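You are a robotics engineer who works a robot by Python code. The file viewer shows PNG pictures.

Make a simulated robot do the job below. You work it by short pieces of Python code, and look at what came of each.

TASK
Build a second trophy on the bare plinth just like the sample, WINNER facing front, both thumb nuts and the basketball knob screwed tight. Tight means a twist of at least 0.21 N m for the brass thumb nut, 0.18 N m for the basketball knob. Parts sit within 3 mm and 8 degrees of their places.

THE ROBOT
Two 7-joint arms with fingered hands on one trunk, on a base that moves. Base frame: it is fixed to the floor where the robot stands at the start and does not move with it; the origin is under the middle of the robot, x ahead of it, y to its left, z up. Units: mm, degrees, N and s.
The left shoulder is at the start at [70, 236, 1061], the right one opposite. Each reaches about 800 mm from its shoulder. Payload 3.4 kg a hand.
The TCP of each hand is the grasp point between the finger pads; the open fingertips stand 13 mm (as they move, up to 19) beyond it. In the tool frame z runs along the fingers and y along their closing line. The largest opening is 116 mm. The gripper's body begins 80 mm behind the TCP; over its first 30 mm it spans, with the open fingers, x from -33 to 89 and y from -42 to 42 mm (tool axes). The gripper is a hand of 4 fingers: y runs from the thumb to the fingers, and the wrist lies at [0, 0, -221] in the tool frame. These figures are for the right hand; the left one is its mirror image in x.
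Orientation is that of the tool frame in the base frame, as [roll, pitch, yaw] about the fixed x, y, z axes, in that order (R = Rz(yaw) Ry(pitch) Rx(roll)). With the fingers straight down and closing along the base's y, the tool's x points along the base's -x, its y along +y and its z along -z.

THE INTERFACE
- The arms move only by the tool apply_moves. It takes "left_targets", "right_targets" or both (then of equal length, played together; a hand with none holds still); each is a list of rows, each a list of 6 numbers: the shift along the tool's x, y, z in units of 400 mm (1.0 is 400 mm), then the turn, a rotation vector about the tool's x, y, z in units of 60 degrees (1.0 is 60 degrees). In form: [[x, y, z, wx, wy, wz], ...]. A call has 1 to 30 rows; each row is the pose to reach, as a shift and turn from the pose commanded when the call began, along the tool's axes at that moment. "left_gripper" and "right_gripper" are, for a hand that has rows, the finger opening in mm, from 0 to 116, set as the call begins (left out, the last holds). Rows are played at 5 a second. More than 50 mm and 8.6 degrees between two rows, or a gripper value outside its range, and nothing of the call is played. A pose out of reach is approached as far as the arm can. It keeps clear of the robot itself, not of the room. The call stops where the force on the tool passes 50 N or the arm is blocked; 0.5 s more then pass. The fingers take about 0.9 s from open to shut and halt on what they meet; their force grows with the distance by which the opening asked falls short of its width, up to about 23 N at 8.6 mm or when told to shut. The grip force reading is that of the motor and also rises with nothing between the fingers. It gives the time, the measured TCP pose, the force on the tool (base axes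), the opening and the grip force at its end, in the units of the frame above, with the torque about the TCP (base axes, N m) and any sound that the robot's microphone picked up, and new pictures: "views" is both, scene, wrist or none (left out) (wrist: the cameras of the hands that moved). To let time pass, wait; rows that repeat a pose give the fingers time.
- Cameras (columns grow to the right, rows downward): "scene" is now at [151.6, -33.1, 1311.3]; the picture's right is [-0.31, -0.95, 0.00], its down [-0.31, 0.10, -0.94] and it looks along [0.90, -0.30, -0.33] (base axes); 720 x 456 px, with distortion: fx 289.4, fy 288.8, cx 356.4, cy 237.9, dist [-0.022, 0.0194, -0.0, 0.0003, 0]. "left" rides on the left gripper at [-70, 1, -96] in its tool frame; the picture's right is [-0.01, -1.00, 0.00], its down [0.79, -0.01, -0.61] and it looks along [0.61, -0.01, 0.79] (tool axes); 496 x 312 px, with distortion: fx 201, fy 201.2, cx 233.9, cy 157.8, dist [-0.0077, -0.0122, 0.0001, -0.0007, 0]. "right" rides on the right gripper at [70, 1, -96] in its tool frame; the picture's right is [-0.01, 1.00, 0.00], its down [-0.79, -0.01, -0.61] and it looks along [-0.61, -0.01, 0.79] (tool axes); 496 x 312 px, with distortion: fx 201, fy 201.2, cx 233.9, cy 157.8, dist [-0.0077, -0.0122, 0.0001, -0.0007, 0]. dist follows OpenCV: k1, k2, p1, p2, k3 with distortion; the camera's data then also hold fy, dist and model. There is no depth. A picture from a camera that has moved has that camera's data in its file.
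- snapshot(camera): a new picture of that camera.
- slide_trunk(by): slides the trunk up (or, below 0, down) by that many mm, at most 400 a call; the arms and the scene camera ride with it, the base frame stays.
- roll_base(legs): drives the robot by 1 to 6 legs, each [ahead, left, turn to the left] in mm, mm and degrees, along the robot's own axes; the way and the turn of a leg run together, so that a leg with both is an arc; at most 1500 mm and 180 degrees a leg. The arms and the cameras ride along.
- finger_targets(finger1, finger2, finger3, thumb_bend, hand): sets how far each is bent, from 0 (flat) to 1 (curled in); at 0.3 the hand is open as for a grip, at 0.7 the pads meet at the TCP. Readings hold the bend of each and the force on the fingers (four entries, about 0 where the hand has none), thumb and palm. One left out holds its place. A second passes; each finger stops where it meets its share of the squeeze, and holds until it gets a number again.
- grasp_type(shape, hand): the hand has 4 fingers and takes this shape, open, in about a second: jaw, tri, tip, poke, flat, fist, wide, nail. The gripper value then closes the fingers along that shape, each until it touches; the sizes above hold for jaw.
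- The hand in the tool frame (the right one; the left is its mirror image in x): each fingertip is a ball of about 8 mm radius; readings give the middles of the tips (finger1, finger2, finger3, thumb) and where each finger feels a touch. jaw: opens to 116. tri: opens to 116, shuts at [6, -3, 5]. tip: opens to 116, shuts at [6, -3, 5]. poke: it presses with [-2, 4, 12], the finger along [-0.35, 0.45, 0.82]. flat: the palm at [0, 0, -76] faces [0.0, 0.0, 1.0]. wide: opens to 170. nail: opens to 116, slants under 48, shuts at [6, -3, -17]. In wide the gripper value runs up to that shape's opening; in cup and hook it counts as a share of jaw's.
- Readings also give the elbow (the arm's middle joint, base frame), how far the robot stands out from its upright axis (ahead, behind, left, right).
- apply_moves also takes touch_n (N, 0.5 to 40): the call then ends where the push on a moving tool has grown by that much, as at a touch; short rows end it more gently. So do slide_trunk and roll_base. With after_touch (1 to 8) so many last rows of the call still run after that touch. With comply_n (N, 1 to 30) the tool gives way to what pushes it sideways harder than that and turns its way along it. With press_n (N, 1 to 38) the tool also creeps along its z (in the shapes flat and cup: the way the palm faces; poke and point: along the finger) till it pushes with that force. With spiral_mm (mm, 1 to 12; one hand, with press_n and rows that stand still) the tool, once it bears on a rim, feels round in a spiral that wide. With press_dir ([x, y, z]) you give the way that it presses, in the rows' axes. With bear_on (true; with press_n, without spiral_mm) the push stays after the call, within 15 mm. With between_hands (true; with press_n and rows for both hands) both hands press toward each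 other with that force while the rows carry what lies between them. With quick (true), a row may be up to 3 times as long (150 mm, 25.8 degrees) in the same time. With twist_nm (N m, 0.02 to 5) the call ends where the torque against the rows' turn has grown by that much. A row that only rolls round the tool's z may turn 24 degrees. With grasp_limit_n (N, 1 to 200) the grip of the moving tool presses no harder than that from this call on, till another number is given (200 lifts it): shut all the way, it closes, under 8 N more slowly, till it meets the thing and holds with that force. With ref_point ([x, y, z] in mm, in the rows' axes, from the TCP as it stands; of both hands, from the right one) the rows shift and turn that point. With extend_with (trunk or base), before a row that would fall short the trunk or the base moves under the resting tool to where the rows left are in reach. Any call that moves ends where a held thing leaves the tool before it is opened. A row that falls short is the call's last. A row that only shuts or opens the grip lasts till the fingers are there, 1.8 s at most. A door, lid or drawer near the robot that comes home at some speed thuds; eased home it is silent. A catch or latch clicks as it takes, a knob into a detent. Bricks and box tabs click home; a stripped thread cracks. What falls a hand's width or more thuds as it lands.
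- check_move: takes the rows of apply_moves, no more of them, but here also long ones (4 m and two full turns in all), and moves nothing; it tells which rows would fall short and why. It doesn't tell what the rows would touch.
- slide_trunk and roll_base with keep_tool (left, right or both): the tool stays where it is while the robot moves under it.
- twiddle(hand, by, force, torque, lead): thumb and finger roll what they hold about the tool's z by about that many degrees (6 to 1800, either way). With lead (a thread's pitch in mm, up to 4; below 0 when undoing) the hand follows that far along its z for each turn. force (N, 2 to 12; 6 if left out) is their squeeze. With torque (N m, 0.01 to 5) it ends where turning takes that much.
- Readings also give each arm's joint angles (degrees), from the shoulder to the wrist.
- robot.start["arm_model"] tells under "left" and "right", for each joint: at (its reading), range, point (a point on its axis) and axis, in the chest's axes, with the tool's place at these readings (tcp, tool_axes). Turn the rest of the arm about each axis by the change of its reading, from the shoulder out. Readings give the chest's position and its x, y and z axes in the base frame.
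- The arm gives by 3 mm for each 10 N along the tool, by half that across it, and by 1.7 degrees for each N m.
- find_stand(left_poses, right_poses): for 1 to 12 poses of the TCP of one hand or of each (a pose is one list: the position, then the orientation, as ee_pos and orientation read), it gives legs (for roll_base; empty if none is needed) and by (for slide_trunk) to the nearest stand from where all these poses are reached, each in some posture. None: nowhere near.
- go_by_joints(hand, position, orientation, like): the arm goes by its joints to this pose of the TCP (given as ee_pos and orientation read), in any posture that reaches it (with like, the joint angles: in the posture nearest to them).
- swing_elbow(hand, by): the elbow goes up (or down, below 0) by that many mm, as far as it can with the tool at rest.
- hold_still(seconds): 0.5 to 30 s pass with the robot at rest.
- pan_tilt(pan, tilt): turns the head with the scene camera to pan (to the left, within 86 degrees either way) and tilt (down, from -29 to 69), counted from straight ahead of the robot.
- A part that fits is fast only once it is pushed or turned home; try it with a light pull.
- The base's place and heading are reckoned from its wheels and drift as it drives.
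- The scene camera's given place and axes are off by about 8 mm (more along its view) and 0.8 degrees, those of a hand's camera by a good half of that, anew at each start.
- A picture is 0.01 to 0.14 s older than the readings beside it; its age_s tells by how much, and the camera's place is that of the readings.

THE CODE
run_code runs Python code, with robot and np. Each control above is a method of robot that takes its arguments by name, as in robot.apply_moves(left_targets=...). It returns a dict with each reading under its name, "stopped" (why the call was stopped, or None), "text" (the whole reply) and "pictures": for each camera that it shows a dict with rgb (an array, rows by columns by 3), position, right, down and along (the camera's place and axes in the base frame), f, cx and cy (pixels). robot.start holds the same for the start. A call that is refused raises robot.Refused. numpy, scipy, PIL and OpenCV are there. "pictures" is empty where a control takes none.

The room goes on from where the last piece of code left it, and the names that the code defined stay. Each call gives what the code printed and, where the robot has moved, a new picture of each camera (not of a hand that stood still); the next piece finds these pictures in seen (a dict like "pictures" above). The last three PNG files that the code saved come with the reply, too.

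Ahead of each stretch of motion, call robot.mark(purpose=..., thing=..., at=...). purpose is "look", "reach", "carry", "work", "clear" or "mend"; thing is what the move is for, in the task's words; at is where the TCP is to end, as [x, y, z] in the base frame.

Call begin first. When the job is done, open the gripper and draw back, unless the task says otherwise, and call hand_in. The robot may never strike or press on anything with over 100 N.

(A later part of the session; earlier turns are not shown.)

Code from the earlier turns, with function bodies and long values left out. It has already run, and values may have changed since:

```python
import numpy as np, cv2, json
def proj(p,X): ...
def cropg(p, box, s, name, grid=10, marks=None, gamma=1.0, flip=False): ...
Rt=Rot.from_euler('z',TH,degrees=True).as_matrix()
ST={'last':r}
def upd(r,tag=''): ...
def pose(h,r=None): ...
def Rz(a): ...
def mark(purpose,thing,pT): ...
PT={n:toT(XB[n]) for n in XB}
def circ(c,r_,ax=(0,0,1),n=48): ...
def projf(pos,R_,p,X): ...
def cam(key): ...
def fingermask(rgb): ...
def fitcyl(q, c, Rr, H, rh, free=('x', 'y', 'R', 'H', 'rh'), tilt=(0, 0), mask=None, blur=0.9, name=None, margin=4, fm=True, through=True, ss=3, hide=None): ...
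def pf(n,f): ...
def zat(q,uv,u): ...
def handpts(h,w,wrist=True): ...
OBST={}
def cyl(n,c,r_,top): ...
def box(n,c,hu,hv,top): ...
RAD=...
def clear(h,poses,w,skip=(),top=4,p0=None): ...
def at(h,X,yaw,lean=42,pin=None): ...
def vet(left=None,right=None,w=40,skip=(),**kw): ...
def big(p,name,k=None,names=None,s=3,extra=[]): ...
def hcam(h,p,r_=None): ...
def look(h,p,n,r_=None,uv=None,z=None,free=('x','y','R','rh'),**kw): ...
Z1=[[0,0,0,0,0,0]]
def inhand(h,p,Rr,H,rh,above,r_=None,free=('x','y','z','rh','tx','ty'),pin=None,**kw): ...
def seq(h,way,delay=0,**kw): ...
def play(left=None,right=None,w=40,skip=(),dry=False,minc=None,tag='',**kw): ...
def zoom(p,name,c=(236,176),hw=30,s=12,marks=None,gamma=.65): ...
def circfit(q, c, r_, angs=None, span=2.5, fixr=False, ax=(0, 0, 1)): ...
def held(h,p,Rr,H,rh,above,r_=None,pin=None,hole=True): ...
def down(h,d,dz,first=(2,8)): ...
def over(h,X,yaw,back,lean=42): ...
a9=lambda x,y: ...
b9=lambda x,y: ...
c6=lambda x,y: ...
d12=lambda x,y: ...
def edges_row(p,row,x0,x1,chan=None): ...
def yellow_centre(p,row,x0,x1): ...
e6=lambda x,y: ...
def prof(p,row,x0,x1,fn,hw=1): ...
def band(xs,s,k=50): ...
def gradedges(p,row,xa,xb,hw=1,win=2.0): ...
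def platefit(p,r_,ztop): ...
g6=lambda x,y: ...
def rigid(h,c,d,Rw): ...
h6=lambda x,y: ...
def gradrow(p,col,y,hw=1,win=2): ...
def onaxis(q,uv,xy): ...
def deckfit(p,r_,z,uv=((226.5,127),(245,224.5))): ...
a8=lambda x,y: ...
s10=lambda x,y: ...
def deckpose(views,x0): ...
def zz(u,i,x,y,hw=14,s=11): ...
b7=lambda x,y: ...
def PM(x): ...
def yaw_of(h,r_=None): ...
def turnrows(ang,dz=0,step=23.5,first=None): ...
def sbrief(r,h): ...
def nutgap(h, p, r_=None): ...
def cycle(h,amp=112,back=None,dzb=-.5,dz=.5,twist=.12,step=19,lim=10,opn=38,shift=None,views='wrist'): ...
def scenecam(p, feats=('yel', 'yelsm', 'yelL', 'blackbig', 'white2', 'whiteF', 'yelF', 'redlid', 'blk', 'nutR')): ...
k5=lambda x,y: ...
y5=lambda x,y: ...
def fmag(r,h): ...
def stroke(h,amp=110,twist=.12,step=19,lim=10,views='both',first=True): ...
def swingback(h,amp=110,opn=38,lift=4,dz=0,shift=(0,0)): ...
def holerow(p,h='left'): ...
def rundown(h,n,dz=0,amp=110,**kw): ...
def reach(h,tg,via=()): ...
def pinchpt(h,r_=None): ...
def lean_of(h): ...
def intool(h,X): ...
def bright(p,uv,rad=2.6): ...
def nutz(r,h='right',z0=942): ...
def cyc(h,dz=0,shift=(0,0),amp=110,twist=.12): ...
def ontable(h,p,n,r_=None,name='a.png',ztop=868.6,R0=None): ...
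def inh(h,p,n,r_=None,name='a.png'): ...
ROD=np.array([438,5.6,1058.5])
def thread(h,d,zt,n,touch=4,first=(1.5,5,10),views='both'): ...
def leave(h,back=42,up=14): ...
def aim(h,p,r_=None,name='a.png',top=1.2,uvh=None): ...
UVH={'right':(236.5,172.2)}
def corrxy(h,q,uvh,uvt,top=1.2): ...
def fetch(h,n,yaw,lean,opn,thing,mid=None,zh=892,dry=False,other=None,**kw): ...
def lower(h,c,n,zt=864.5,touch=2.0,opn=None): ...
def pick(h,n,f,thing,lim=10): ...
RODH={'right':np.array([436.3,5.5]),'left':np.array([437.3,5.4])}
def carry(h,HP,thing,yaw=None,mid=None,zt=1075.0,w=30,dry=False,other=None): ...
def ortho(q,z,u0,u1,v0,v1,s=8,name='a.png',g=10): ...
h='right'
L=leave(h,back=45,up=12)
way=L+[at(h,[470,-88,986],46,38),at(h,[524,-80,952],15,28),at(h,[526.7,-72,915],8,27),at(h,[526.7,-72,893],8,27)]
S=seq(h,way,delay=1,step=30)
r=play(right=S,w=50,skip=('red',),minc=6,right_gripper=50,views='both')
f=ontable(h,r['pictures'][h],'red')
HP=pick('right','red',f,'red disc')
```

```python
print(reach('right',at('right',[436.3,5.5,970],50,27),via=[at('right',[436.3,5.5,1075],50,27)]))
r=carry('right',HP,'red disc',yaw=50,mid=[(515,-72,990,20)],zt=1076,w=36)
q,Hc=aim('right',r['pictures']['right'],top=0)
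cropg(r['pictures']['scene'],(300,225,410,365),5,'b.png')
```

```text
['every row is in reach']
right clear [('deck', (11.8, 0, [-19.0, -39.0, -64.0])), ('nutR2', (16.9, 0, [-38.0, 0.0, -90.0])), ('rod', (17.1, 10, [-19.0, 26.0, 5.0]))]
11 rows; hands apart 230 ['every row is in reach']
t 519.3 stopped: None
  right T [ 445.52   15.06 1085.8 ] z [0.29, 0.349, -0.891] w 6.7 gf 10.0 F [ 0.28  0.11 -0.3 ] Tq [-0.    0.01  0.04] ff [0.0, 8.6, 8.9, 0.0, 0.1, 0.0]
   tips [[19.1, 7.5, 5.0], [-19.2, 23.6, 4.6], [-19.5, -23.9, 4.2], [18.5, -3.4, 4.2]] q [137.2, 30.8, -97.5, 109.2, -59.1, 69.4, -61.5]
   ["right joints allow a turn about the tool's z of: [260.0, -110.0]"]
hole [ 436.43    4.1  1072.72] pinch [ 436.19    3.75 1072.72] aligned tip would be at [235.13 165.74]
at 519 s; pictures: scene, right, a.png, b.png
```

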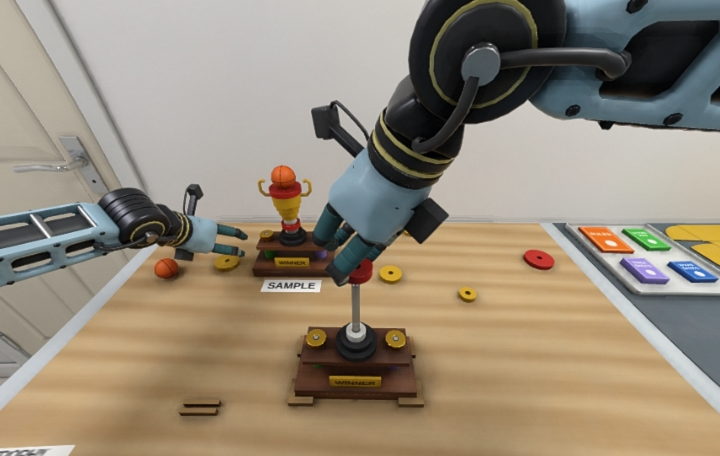

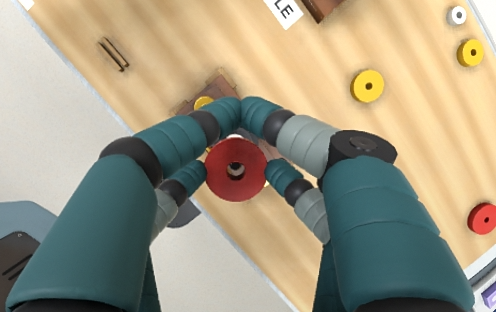

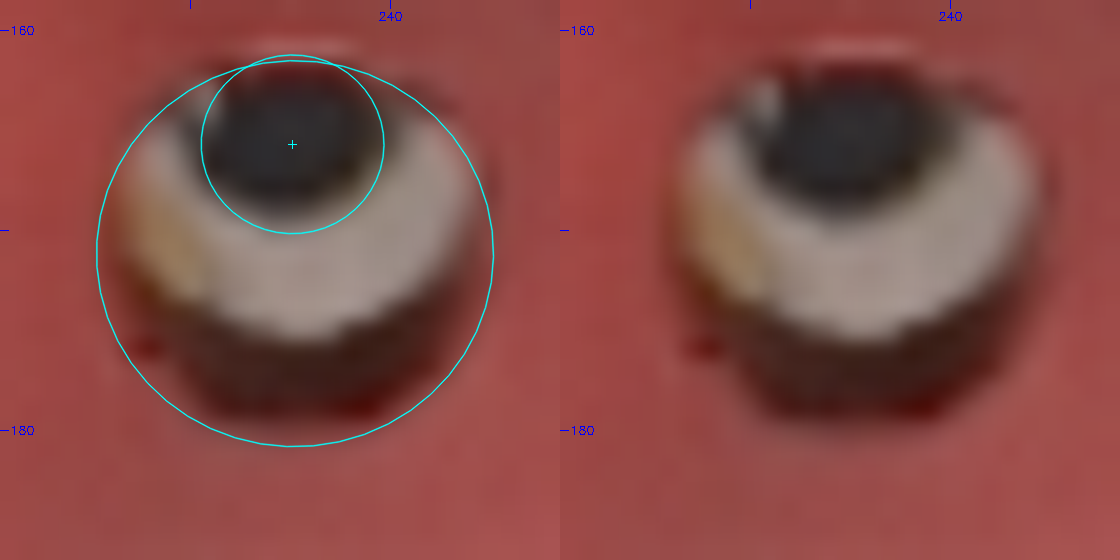

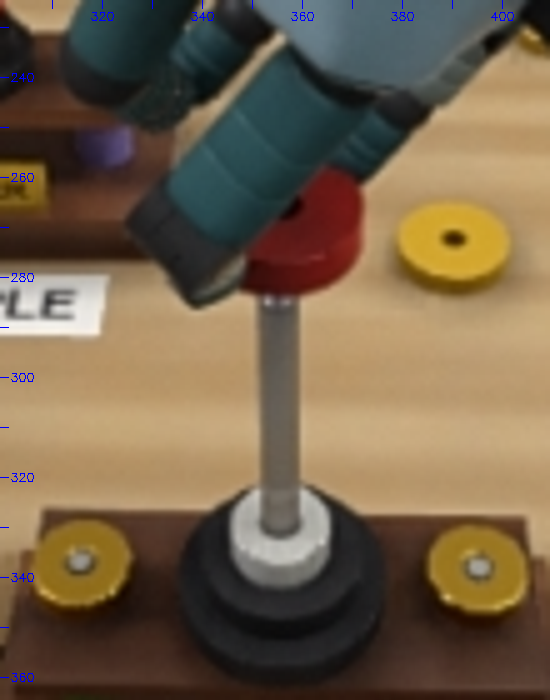

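```python
d=corrxy('right',q,(235.3,170.7),(235.0,164.1),top=0)
r=thread('right',d*.9,971.5,'red disc',touch=4.5)
cropg(r['pictures']['scene'],(290,240,430,410),5,'b.png')
if pinchpt('right')[2]>1030: q,Hc=aim('right',r['pictures']['right'],uvh=(235.3,170.7),top=0)
```

```text
hole [ 436.67    4.34 1072.72] tip [ 437.07    5.   1058.  ] d [0.4  0.65]
t 524.2 pinch [436.12   5.03 973.72] F [-0.6 -0.2  0.1] Tq [-0.03  0.04 -0.02] [0.1, 8.9, 9.1, 0.0, 0.1, 0.0] [None, [-18.3, 19.2, 4.6], [-19.1, -19.4, 4.3], None] None
at 524 s; pictures: scene, right, b.png
```

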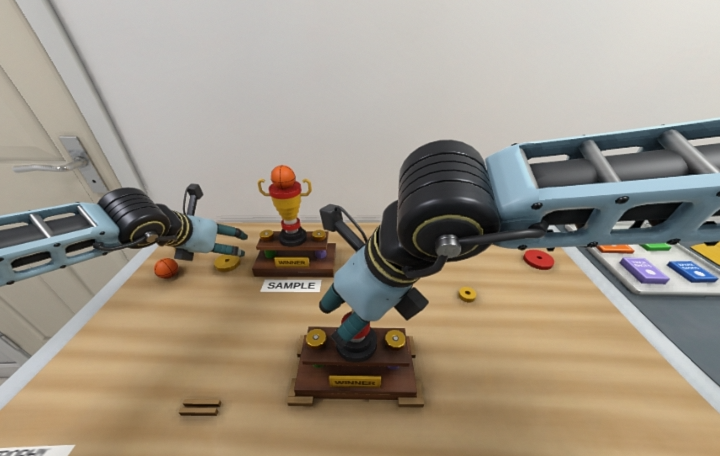

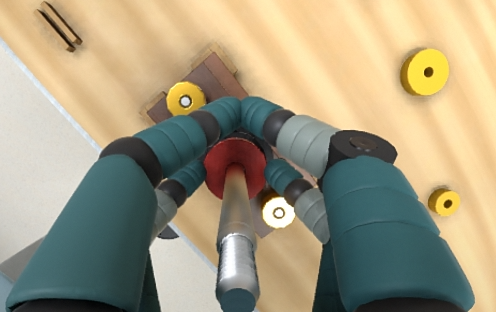

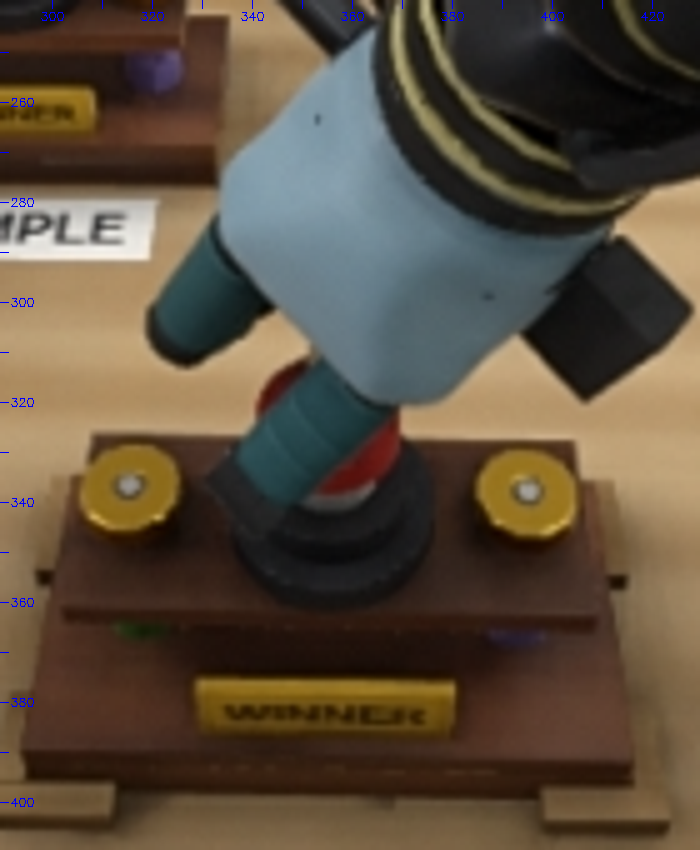

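```python
STK=968.5; cyl('stack3',ROD,18.8,STK)
_leave=leave
def fetch(h,n,yaw,lean,opn,thing,mid=None,zh=892,dry=False,other=None,back=42,up=14,minc=2,**kw):
    c=PT[n]; f=Rz(yaw)@[1,0,0]; L=leave(h,back,up)
    way=L+([at(h,m[:3],m[3],m[4]) for m in mid] if mid else [])+[at(h,np.r_[c[:2],zh+26]-f*14,yaw,lean),at(h,np.r_[c[:2],zh],yaw,lean)]
    S=seq(h,way,delay=1); mark('reach',thing,S[-1][0])
    print('at grasp',clear(h,[at(h,np.r_[c[:2],867.4],yaw,lean)],2*RAD[n]+13,p0=S[-1],top=3,skip=(n,'table')),'after leaving',clear(h,S[3:],opn,p0=S[2],top=3))
    a={h:S}; a.update(other or {})
    r=play(**a,w=opn,skip=(n,),minc=minc,dry=dry,**{h+'_gripper':opn},views='both',**kw)
    if r is None: return None
    f=ontable(h,r['pictures'][h],n); print('pinch',pinchpt(h)); cropg(r['pictures']['scene'],(290,240,430,410),4,'b.png'); return f
PT['whiteF'][:2]=[821,-67.4]
f=fetch('right','whiteF',14,50,50,'white disc',mid=[(450,-95,1015,40,33),(620,-105,985,24,44)],back=58,up=16,dry=True)
```

```text
at grasp [('yelF', (-0.7, 0, [-19.0, 36.0, -10.0])), ('yel', (69.1, 0, [-38.0, 0.0, -112.0])), ('sample', (78.7, 0, [-19.0, -52.0, -39.0]))] after leaving [('yelF', (18.8, 12, [-19.0, 33.0, 5.0])), ('rod', (22.2, 0, [19.0, -33.0, 5.0])), ('whiteF', (22.4, 12, [-19.0, 33.0, 5.0]))]
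right clear [('rod', (2.1, 0, [21.0, 0.0, -88.0])), ('stack3', (5.9, 0, [-19.0, 33.0, 5.0])), ('stack2', (16.6, 0, [-19.0, 33.0, 5.0]))]
16 rows; hands apart 228 ['every row is in reach']
at 524 s; pictures: scene
```

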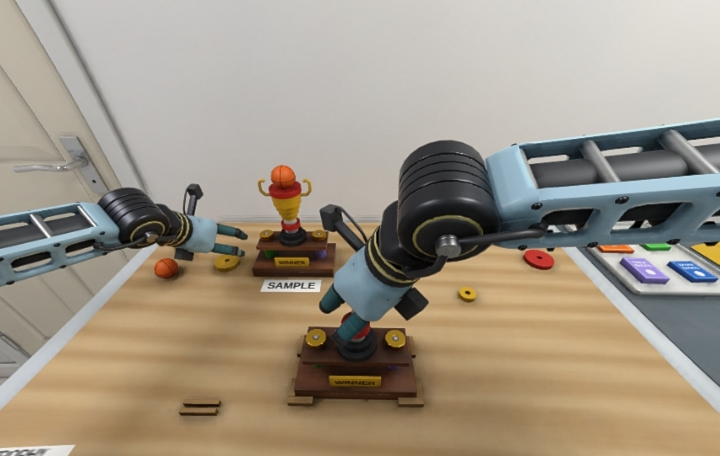

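```python
PT['yelF'][:2]=[810.8,-128.6]; cyl('yelF',PT['yelF'],20.2,868.7)
for ln in (46,50):
  for y in (-30,-20,-10,25,32,40):
    tg=at('right',[821,-67.4,867.6],y,ln)
    print(y,ln,clear('right',[tg],37,p0=at('right',[821,-67.4,890],y,ln),skip=('whiteF','table'),top=2),reach('right',tg,via=[at('right',[600,-120,990],24,ln)])[0][:110])
```

```text
-30 46 [('yelF', (9.5, 0, [-19.0, 31.0, -2.0])), ('sample4', (24.7, 0, [0.0, 0.0, -221.0]))] right hand would fall short: row 2 (row 2: the arm is stretched; short by 33.0 mm and 7.0 degrees; no clear po
-20 46 [('yelF', (5.7, 0, [-19.0, 31.0, -2.0])), ('sample4', (48.4, 0, [0.0, 0.0, -221.0]))] right hand would fall short: row 2 (row 2: the arm is stretched; short by 21.0 mm and 3.0 degrees; no clear po
-10 46 [('yelF', (2.7, 0, [-19.0, 35.0, -10.0])), ('yel', (73.5, 0, [-38.0, 0.0, -112.0]))] right hand would fall short: row 2 (row 2: the arm is stretched; short by 9.0 mm and 1.0 degrees; no clear pos
25 46 [('yelF', (2.8, 0, [-19.0, 35.0, -10.0])), ('yel', (83.9, 0, [-21.0, -30.0, -88.0]))] every row is in reach
32 46 [('yelF', (4.4, 0, [-19.0, 39.0, -17.0])), ('yel', (85.2, 0, [-21.0, -30.0, -88.0]))] right hand would fall short: row 2 (row 2: the arm is stretched; short by 4.0 mm and 0.0 degrees; no clear pos
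40 46 [('yelF', (7.0, 0, [-19.0, 39.0, -17.0])), ('yel', (83.7, 0, [-19.0, -48.0, -47.0]))] right hand would fall short: row 2 (row 2: the arm is stretched; short by 14.0 mm and 1.0 degrees; no clear po
-30 50 [('yelF', (9.6, 0, [-19.0, 31.0, -2.0])), ('sample4', (19.1, 0, [0.0, 0.0, -221.0]))] right hand would fall short: row 2 (row 2: the arm is stretched; short by 29.0 mm and 6.0 degrees; no clear po
-20 50 [('yelF', (5.7, 0, [-19.0, 31.0, -2.0])), ('sample4', (45.6, 0, [0.0, 0.0, -221.0]))] right hand would fall short: row 2 (row 2: the arm is stretched; short by 15.0 mm and 3.0 degrees; no clear po
-10 50 [('yelF', (2.4, 0, [-19.0, 35.0, -10.0])), ('yel', (65.5, 0, [-38.0, 0.0, -112.0]))] every row is in reach
25 50 [('yelF', (1.9, 0, [-19.0, 35.0, -10.0])), ('yel', (77.4, 0, [-21.0, -30.0, -105.0]))] every row is in reach
32 50 [('yelF', (2.9, 0, [-19.0, 39.0, -17.0])), ('yel', (79.7, 0, [-21.0, -30.0, -88.0]))] every row is in reach
40 50 [('yelF', (5.5, 0, [-19.0, 39.0, -17.0])), ('yel', (80.8, 0, [-19.0, -43.0, -55.0]))] right hand would fall short: row 2 (row 2: the arm is stretched; short by 5.0 mm and 0.0 degrees; no clear pos
at 527 s; pictures: scene
```

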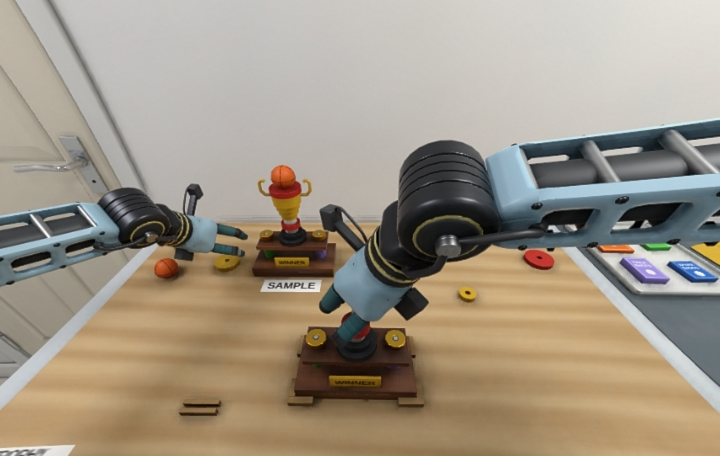

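```python
f=fetch('right','whiteF',27,50,48,'white disc',mid=[(450,-95,1015,42,33),(620,-115,985,32,44)],back=58,up=16,minc=1.5)
```

```text
at grasp [('yelF', (2.0, 0, [-19.0, 36.0, -10.0])), ('yel', (77.9, 0, [-21.0, -30.0, -105.0])), ('sample', (85.8, 0, [-19.0, -52.0, -39.0]))] after leaving [('whiteF', (21.5, 12, [-19.0, 32.0, 5.0])), ('rod', (21.9, 0, [19.0, -32.0, 5.0])), ('yelF', (22.2, 12, [-19.0, 36.0, -2.0]))]
right clear [('rod', (2.1, 0, [21.0, 0.0, -88.0])), ('stack3', (5.0, 0, [-19.0, 32.0, 5.0])), ('stack2', (15.9, 0, [-19.0, 32.0, 5.0]))]
16 rows; hands apart 228 ['every row is in reach']
t 532.5 stopped: None
  right T [828.72 -63.93 908.1 ] z [0.678, 0.347, -0.648] w 48.7 gf 0.2 F [-0.31  0.53 -0.5 ] Tq [ 0.02 -0.02 -0.01] ff [0.1, 0.1, 0.0, 0.1, 0.0, 0.0]
   tips [[18.5, 31.5, 5.9], [-19.1, 31.8, 4.1], [-18.4, -33.5, 3.8], [19.0, -32.6, 5.5]] q [93.4, 9.4, -103.9, 37.3, -76.9, 34.8, -90.4]
   ["right joints allow a turn about the tool's z of: [280.0, -80.0]"]
whiteF c [820.94 -67.93 868.6 ] R 13.01 H 10.40 rh 5.56 tx 0.00 ty 0.00 b 0.50 rms 8.79
  circfit [820.94 -67.88 868.6 ] 12.97 0.1
pinch [821.12 -67.75 890.39]
at 532 s; pictures: scene, right, a.png, b.png
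```

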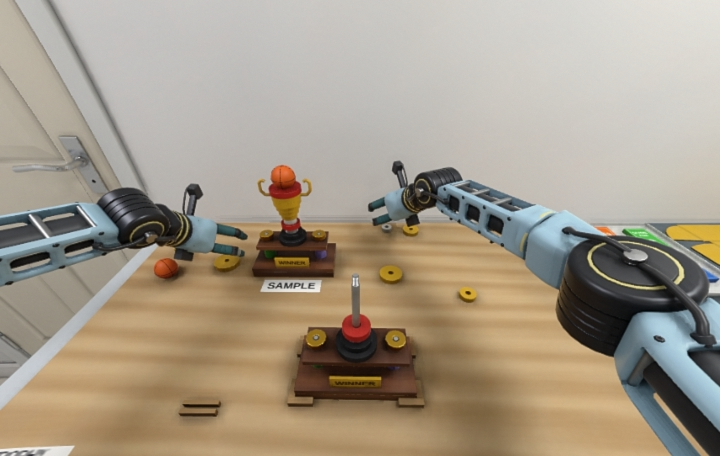

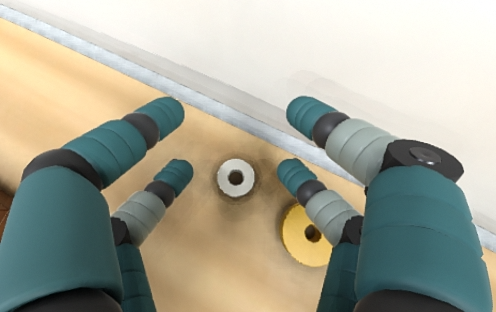

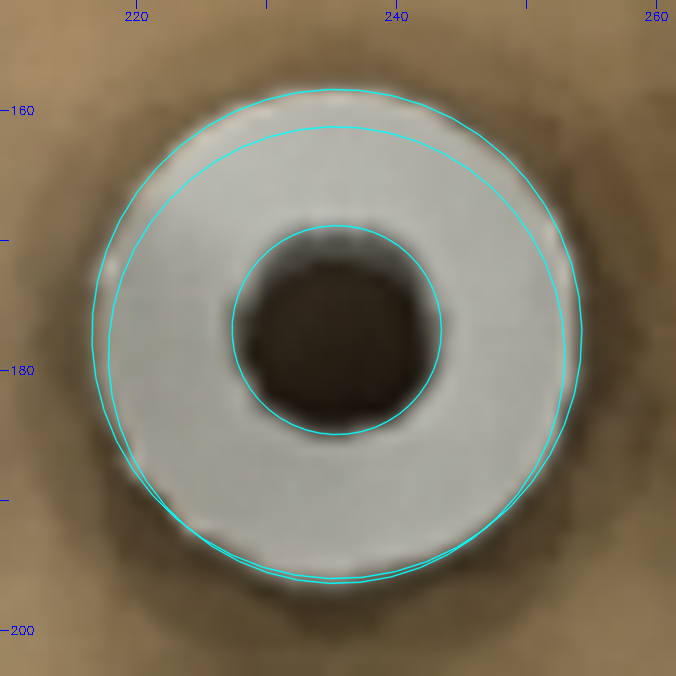

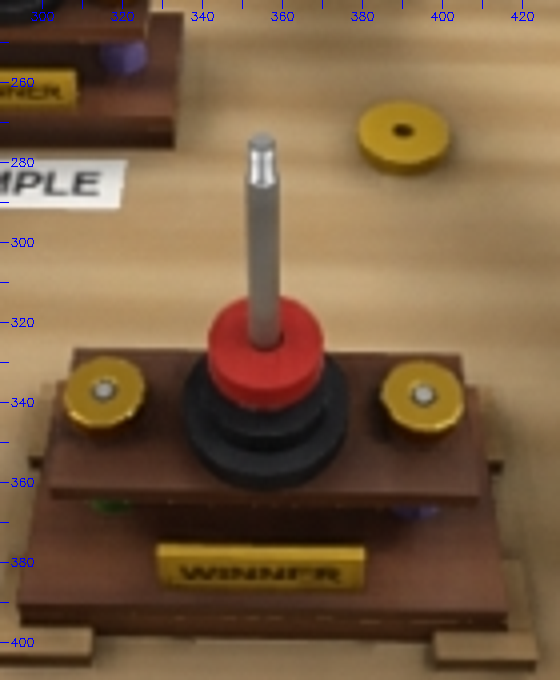

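```python
def pick(h,n,f,thing,lim=10,gap=13):
    RAD[n]=round(float(f['R']),1)
    r=lower(h,f['c'],thing,opn=float(round(2*RAD[n]+gap)))
    q=hcam(h,r['pictures'][h]); c,rr,e=circfit(q,f['c'],RAD[n],span=3.5); pn=pinchpt(h); off=Rz(-yaw_of(h))@(c-pn); print('disc rel pinch',off,'R',round(rr,2))
    if pn[2]>869.6 or np.abs(off[:2]).max()>2.6: print('NOT CLOSED'); return None
    return grip(h,n,c,lim)
def grip(h,n,c,lim=10):
    r=upd(robot.apply_moves(**{h+'_targets':Z1,h+'_gripper':0},grasp_limit_n=lim,views='wrist'))
    print('F',np.round(np.array(r[h+'_wrist_force'])@Rt,1),r[h+'_finger forces'],r.get(h+'_touch'))
    q=hcam(h,r['pictures'][h]); pn=pinchpt(h); b,rb,eb=circfit(q,np.r_[c[:2],pn[2]+1.],5.7,span=2.5); b,rb,eb=circfit(q,b,5.7,span=1.)
    UVH[h]=tuple(proj(q,b)[0]); print('hole',b,'r %.2f e %.2f'%(rb,eb),'rel pinch',Rz(-yaw_of(h))@(b-pn),'uv',UVH[h])
    zoom(r['pictures'][h],'a.png',(236,176),50,7,marks=[proj(q,circ(b,RAD[n])),proj(q,circ(b,rb))])
    OBST.pop(n,None); return pose(h)[1].T@(b-pose(h)[0])
HP=pick('right','whiteF',f,'white disc',gap=10)
```

```text
t 534.5 pinch [821.49 -67.3  868.69] F [-1.6  0.   1.3] [0.0, 0.8, 0.0, 0.0, 0.1, 0.0] [None, [-22.8, 29.0, 14.0], None, None] stopped in row 5 (right hand): the force
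disc rel pinch [-0.39  0.63 -0.09] R 13.03
F [ 0.2 -0.5  2.5] [0.1, 11.1, 9.1, 0.1, 0.0, 0.0] [None, [-18.9, 15.3, 7.2], [-19.3, -11.1, 3.8], None]
hole [821.1  -67.88 869.59] r 5.48 e 0.08 rel pinch [-1.14 -0.68  1.  ] uv (np.float64(236.50876138948118), np.float64(173.6916574402982))
at 537 s; pictures: scene, right, a.png
```

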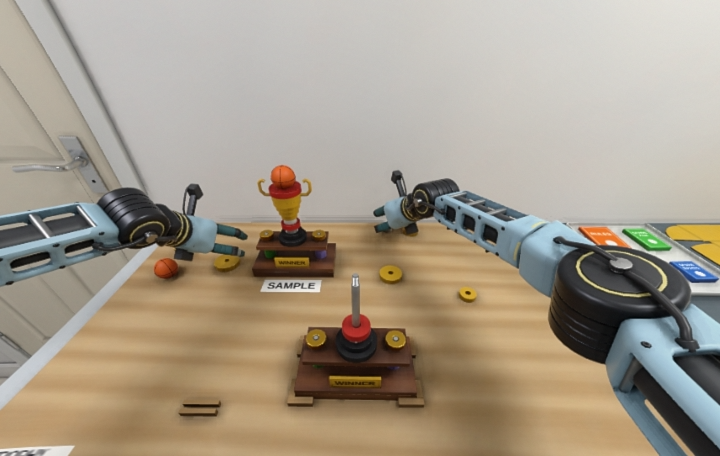

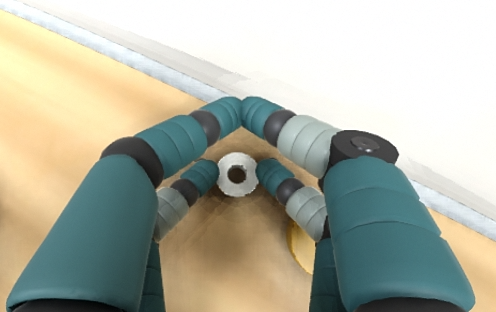

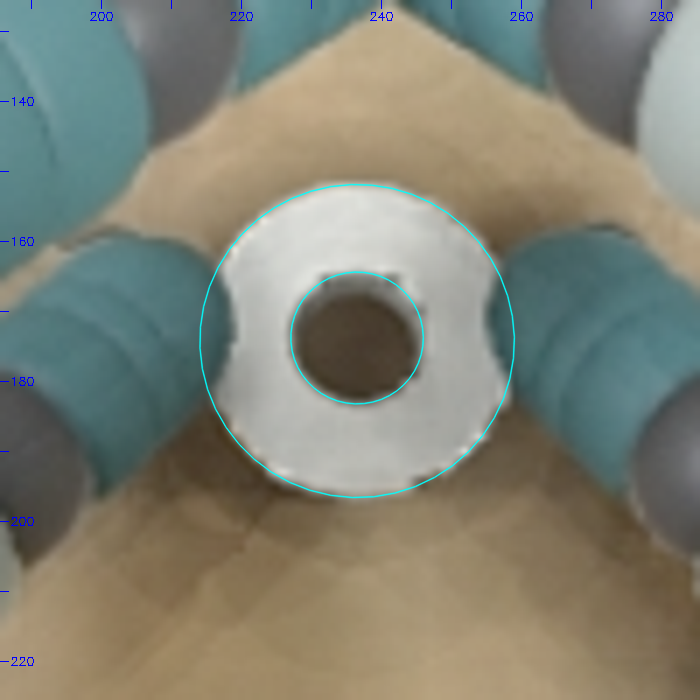

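```python
r=carry('right',HP,'white disc',mid=[(640,-45,1010,45)],w=26)
q,Hc=aim('right',r['pictures']['right'],top=.6)
```

```text
right clear [('yelF', (10.7, 0, [-19.0, 31.0, -9.0])), ('rod', (12.1, 14, [-19.0, 21.0, 5.0])), ('yel', (84.2, 0, [-21.0, -30.0, -88.0]))]
15 rows; hands apart 239 ['every row is in reach']
t 540.6 stopped: None
  right T [ 437.2    11.89 1091.4 ] z [0.313, 0.701, -0.641] w 2.4 gf 9.9 F [-1.22  0.39 -0.2 ] Tq [-0.02  0.    0.01] ff [0.1, 9.2, 9.3, 0.1, 0.0, 0.1]
   tips [[19.1, 8.4, 4.0], [-19.0, 18.5, 5.4], [-18.9, -17.2, 3.8], [20.0, -2.2, 4.8]] q [126.1, 51.0, -92.0, 126.3, -67.8, 48.2, -75.3]
   ["right joints allow a turn about the tool's z of: [290.0, -100.0]"]
hole [ 434.05    2.95 1074.22] pinch [ 433.87    4.23 1073.62] aligned tip would be at [236.22 177.2 ]
at 541 s; pictures: scene, right, a.png
```

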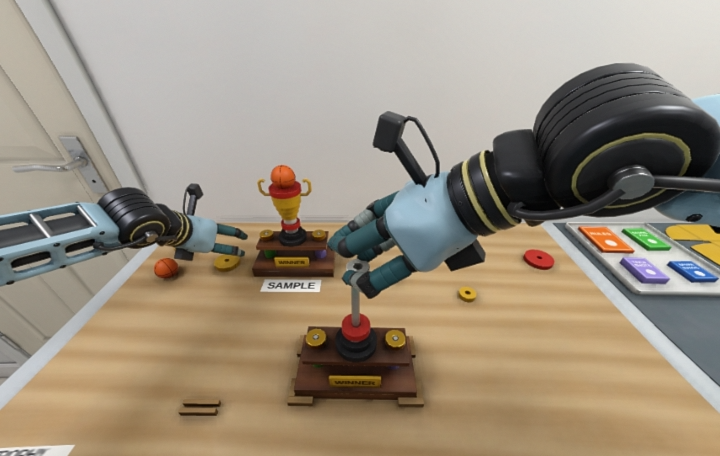

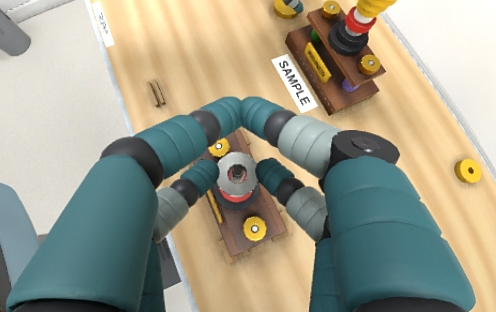

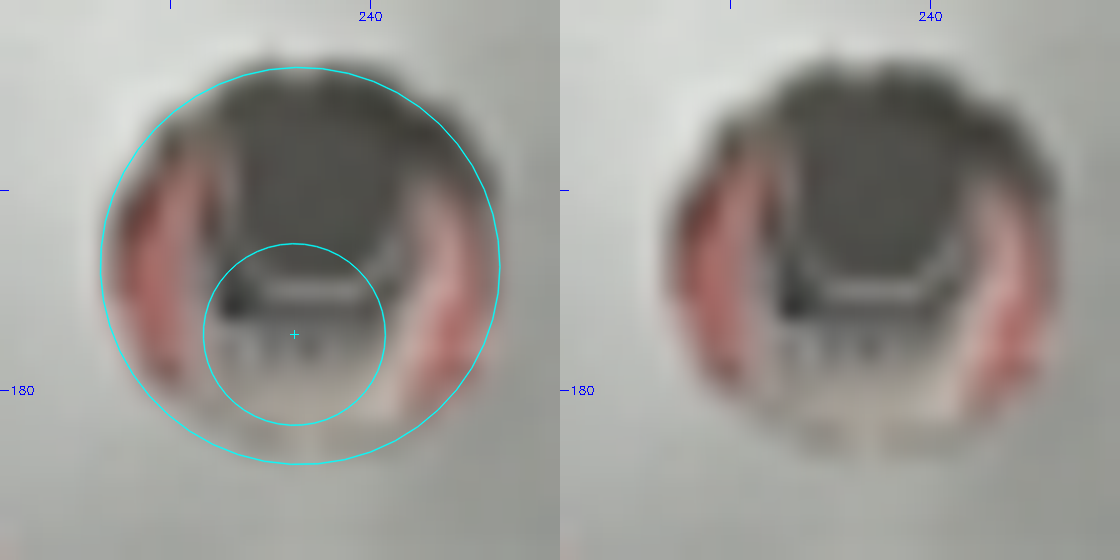

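```python
d=corrxy('right',q,(236.8,173.3),(236.3,170.0),top=.6)
r=thread('right',d,STK+10-3,'white disc',touch=4.5,first=(.5,2,6,11))
cropg(r['pictures']['scene'],(290,240,430,410),4,'b.png')
if pinchpt('right')[2]>1030: q,Hc=aim('right',r['pictures']['right'],uvh=(236.8,173.3),top=.6)
```

```text
hole [ 434.3     3.09 1074.22] tip [ 436.07    7.3  1058.  ] d [1.77 4.21]
t 545.8 pinch [436.22   7.9  978.42] F [ 0.6 -1.8 -0.2] Tq [-0.03 -0.01  0.01] [0.0, 7.3, 6.6, 0.1, 0.0, 0.0] [None, [-19.4, 14.9, 6.3], [-20.6, -13.0, 5.3], None] stopped in row 11 (right hand): the force on the tool changed by as much as was asked; the commanded pose now lies on the row's line, as far along as the tool got
at 546 s; pictures: scene, right, b.png
```

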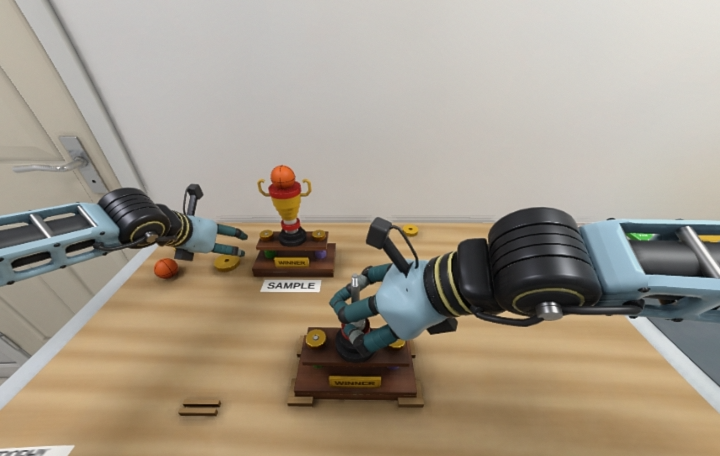

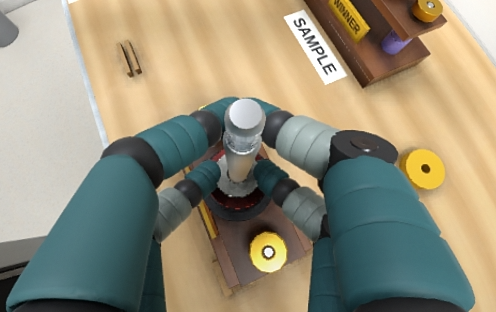

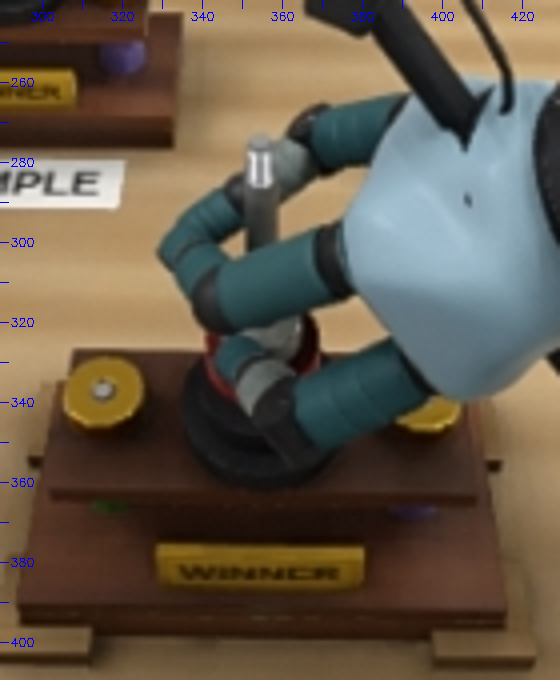

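```python
STK=979.3; cyl('stack4',ROD,13,STK)
f=fetch('right','yelsm',48,46,46,'smallest yellow disc',mid=[(500,-140,985,56,48)])
```

```text
at grasp [('yel', (93.4, 0, [19.0, -31.0, 5.0])), ('blockBR', (104.0, 0, [-19.0, -53.0, -40.0])), ('plinth', (111.3, 0, [19.0, -53.0, -40.0]))] after leaving [('yelsm', (19.0, 7, [-19.0, 31.0, 5.0])), ('rod', (24.2, 0, [19.0, -31.0, 5.0])), ('table', (25.7, 7, [-19.0, -31.0, 5.0]))]
right clear [('stack3', (5.6, 0, [-19.0, 31.0, 5.0])), ('stack4', (7.2, 0, [-19.0, 31.0, 5.0])), ('rod', (15.3, 0, [-19.0, 31.0, 5.0]))]
11 rows; hands apart 247 ['every row is in reach']
t 550.2 stopped: None
  right T [ 595.13 -201.9   907.6 ] z [0.483, 0.533, -0.695] w 45.6 gf 0.0 F [0.29 0.65 0.  ] Tq [ 0.02  0.01 -0.01] ff [0.0, 0.0, 0.1, 0.0, 0.1, 0.1]
   tips [[18.2, 31.5, 5.4], [-18.7, 31.3, 5.5], [-19.6, -31.8, 5.3], [19.2, -31.1, 5.2]] q [104.3, 70.8, -106.8, 110.2, -76.3, 40.2, -104.6]
   ["right joints allow a turn about the tool's z of: [290.0, -60.0]"]
yelsm c [ 589.39 -210.5   868.6 ] R 15.83 H 10.40 rh 5.55 tx 0.00 ty 0.00 b 0.68 rms 6.52
  circfit [ 589.4  -210.51  868.6 ] 15.69 0.08
pinch [ 588.69 -209.02  890.46]
at 550 s; pictures: scene, right, a.png, b.png
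```

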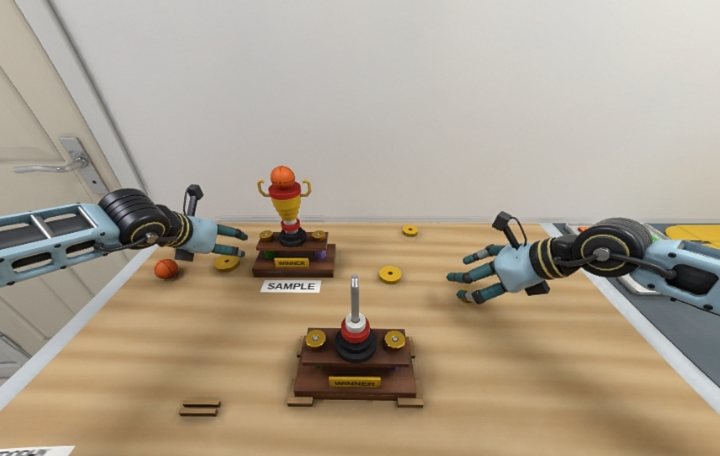

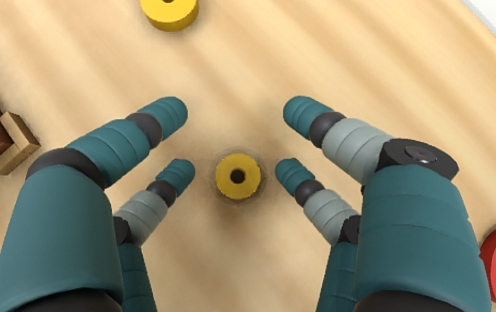

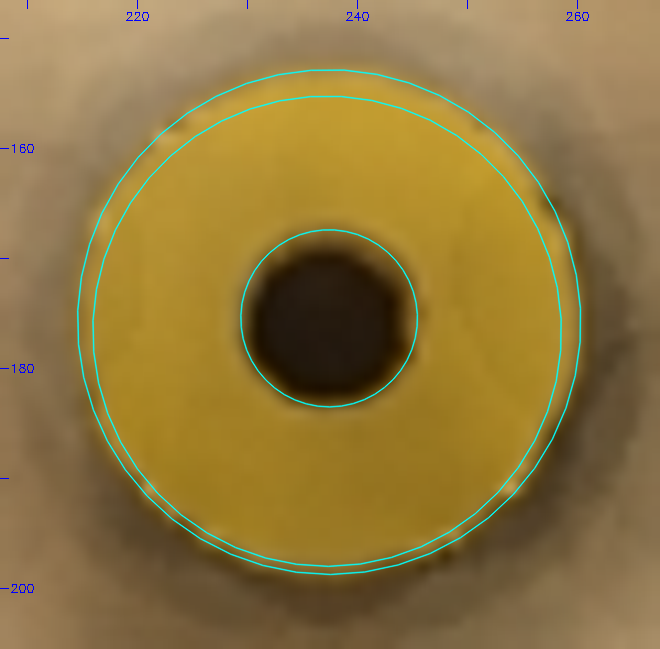

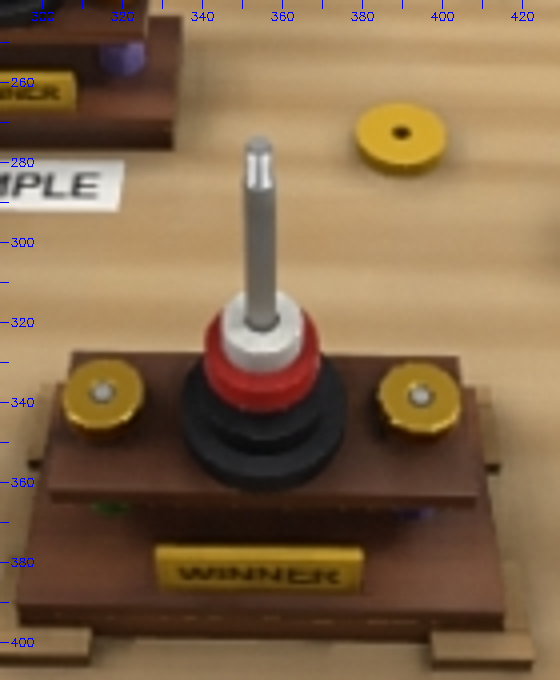

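```python
_lower=lower
def lower(h,c,n,zt=864.5,touch=2.0,opn=None):
    if opn is not None and abs(opn-ST['last'][h+'_width'])<4.5: opn=None
    return _lower(h,c,n,zt,touch,opn)
RODH['right']=np.array([436.4,6.0])
HP=pick('right','yelsm',f,'smallest yellow disc')
if HP is not None and min(ST['last']['right_finger forces'][1:3])>6:
    os_=__import__('os'); os_.replace('a.png','c.png')
    r=carry('right',HP,'smallest yellow disc',mid=[(520,-110,1010,57)],w=32)
    q,Hc=aim('right',r['pictures']['right'],top=.8)
```

```text
t 552.3 pinch [ 589.4  -209.73  867.76] F [ 0.8  0.5 -0.8] [0.1, 0.0, 0.1, 0.0, 0.0, 0.1] None stopped in row 5 (right hand): the force
disc rel pinch [-0.63  0.22  0.84] R 15.85
F [0.5 0.3 0.8] [0.0, 9.3, 10.5, 0.1, 0.0, 0.0] [None, [-19.5, 15.5, 4.2], [-19.4, -17.6, 5.8], None]
hole [ 588.14 -209.92  868.86] r 5.58 e 0.15 rel pinch [-0.76  0.56  1.  ] uv (np.float64(234.3680686802781), np.float64(173.1625732872844))
right clear [('rod', (15.2, 12, [-19.0, 24.0, 5.0])), ('deck', (85.2, 4, [-19.0, -24.0, 5.0])), ('stack4', (86.9, 12, [-19.0, 24.0, 5.0]))]
13 rows; hands apart 240 ['every row is in reach']
t 560.9 stopped: None
  right T [ 439.93   17.64 1092.1 ] z [0.291, 0.654, -0.698] w 5.3 gf 9.4 F [-0.07  0.19 -0.3 ] Tq [-0.01 -0.   -0.02] ff [0.0, 9.2, 9.3, 0.0, 0.0, 0.1]
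   tips [[19.4, 6.8, 3.8], [-18.6, 20.6, 3.6], [-18.7, -21.2, 5.2], [19.3, -4.3, 4.3]] q [129.1, 46.3, -93.8, 121.6, -63.9, 51.6, -76.7]
   ["right joints allow a turn about the tool's z of: [290.0, -100.0]"]
hole [ 435.19    8.32 1075.81] pinch [ 436.      8.78 1075.01] aligned tip would be at [234.41 174.99]
at 561 s; pictures: scene, right, c.png, a.png
```

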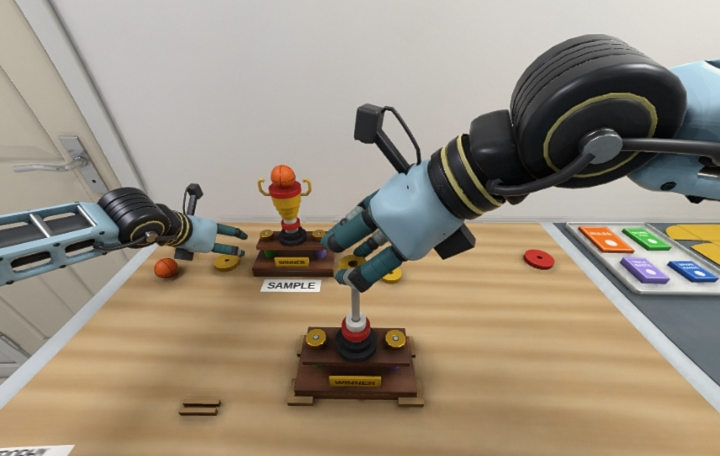

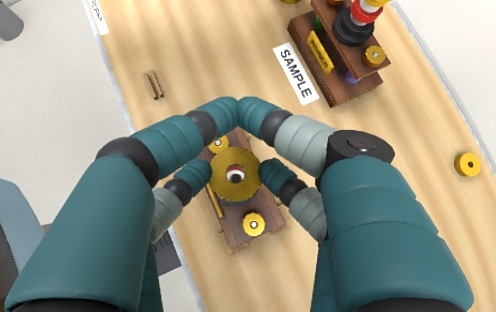

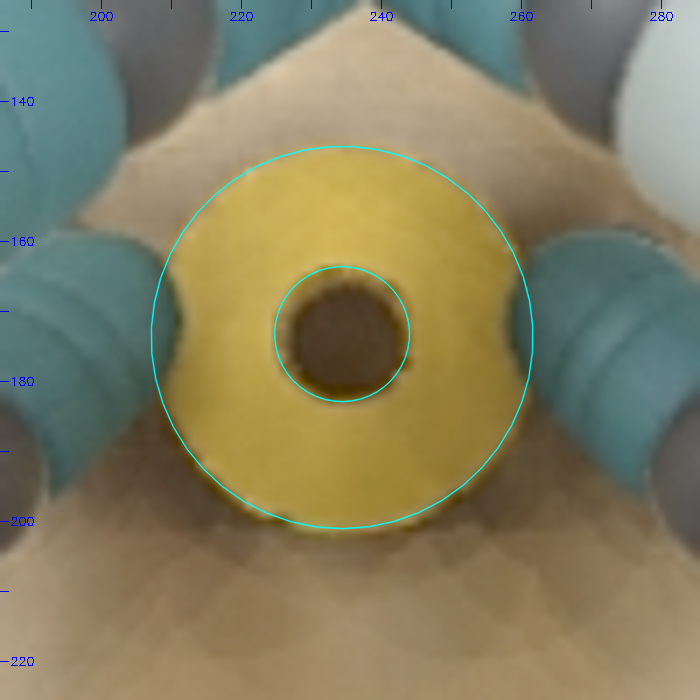

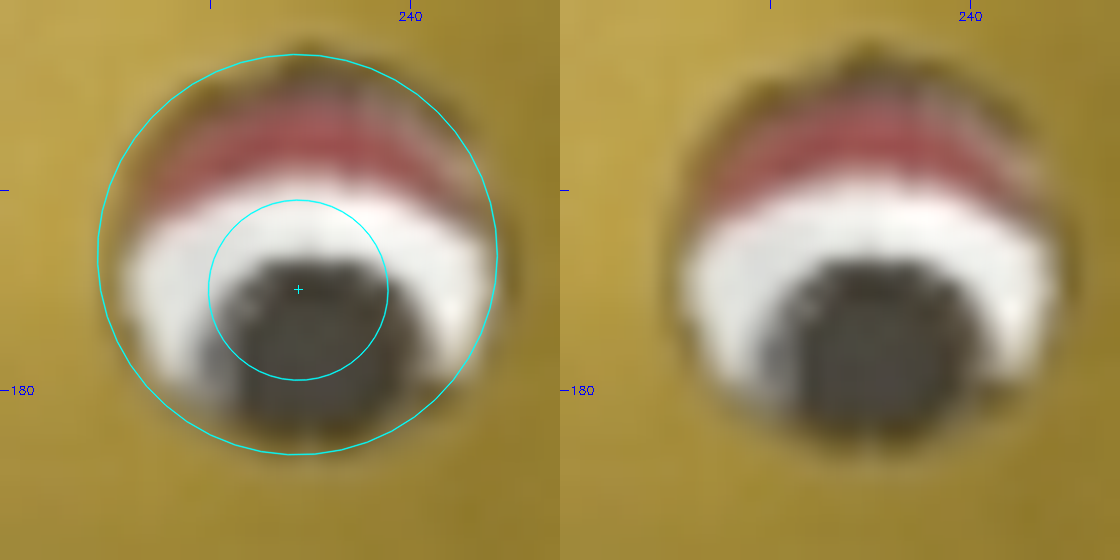

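```python
d=corrxy('right',q,(235.0,173.0),(234.6,179.2),top=.8)
r=thread('right',d,STK+10-3,'smallest yellow disc',touch=4.5,first=(.5,2,6,11))
cropg(r['pictures']['scene'],(290,240,430,410),4,'b.png')
if pinchpt('right')[2]>1030: q,Hc=aim('right',r['pictures']['right'],uvh=(235,173),top=.8)
```

```text
hole [ 435.56    8.26 1075.81] tip [ 434.16    5.72 1058.  ] d [-1.4  -2.54]
t 563.0 pinch [ 436.81    5.27 1055.79] F [0.1 0.1 0.6] Tq [ 0.02  0.01 -0.03] [0.0, 8.7, 9.3, 0.0, 0.0, 0.0] [None, [-18.6, 14.7, 3.9], [-17.9, -16.1, 4.6], None] stopped in row 6 (right hand): the force on the tool changed by as much as was asked; the commanded pose now lies on the row's line, as far along as the tool got
hole [ 436.37    4.75 1056.59] pinch [ 436.81    5.27 1055.79] aligned tip would be at [235.   172.83]
at 563 s; pictures: scene, right, b.png, a.png
```

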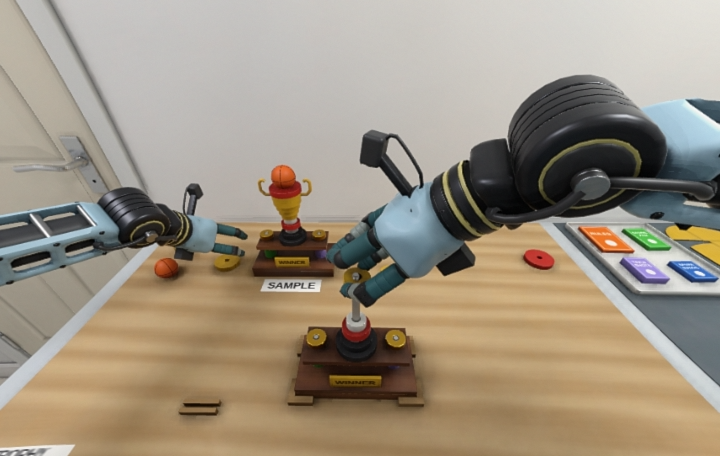

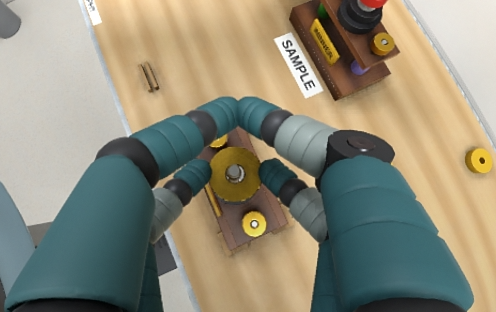

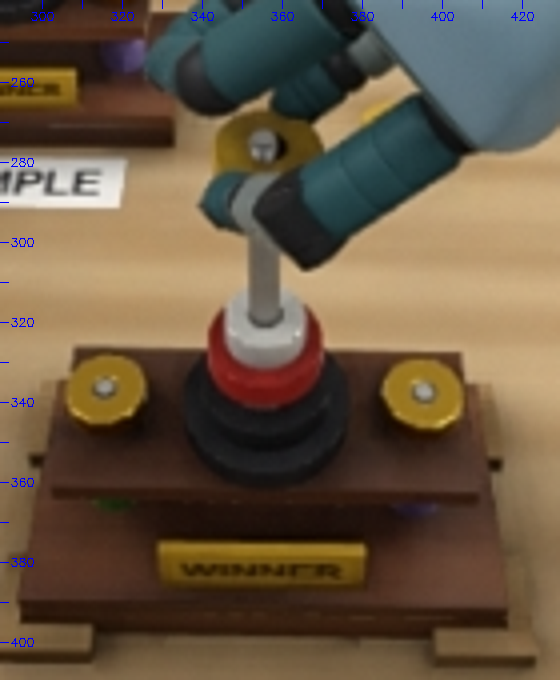

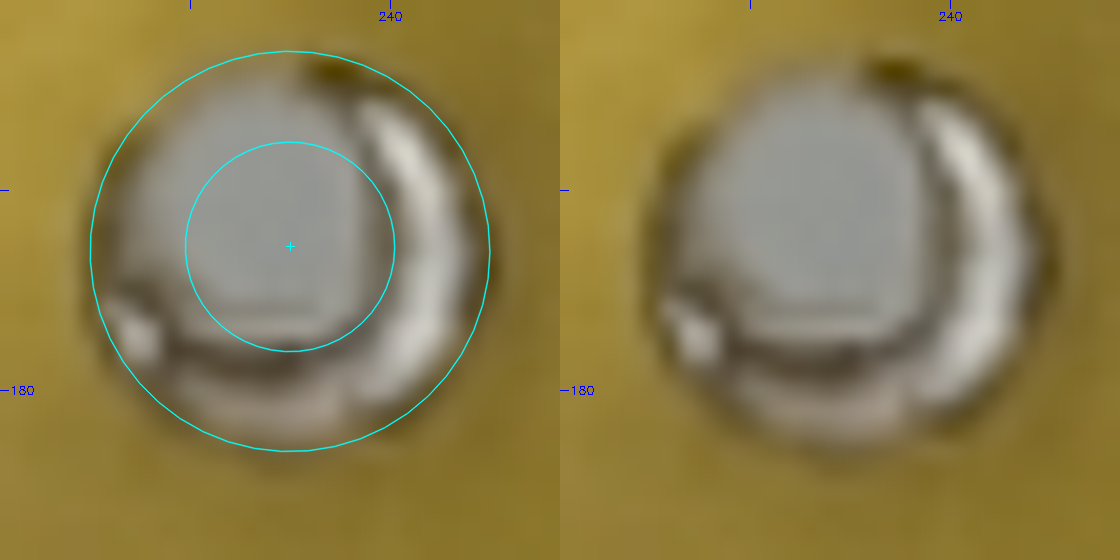

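```python
d=corrxy('right',q,(235.0,173.3),(233.2,170.7),top=.8)
r=thread('right',d,STK+10-3,'smallest yellow disc',touch=5,first=(0.2,3,8))
cropg(r['pictures']['scene'],(290,240,430,410),4,'b.png')
if pinchpt('right')[2]>1030: q,Hc=aim('right',r['pictures']['right'],uvh=(235,173),top=.8)
```

```text
hole [ 436.3     4.59 1056.59] tip [ 435.93    6.29 1058.  ] d [-0.37  1.7 ]
t 566.9 pinch [435.36   5.97 987.81] F [ 0.1 -0.2  0.4] Tq [-0.01  0.01 -0.03] [0.1, 7.1, 7.1, 0.0, 0.1, 0.0] [None, [-19.3, 16.0, 2.8], [-19.4, -15.6, 4.1], None] None
at 567 s; pictures: scene, right, b.png
```

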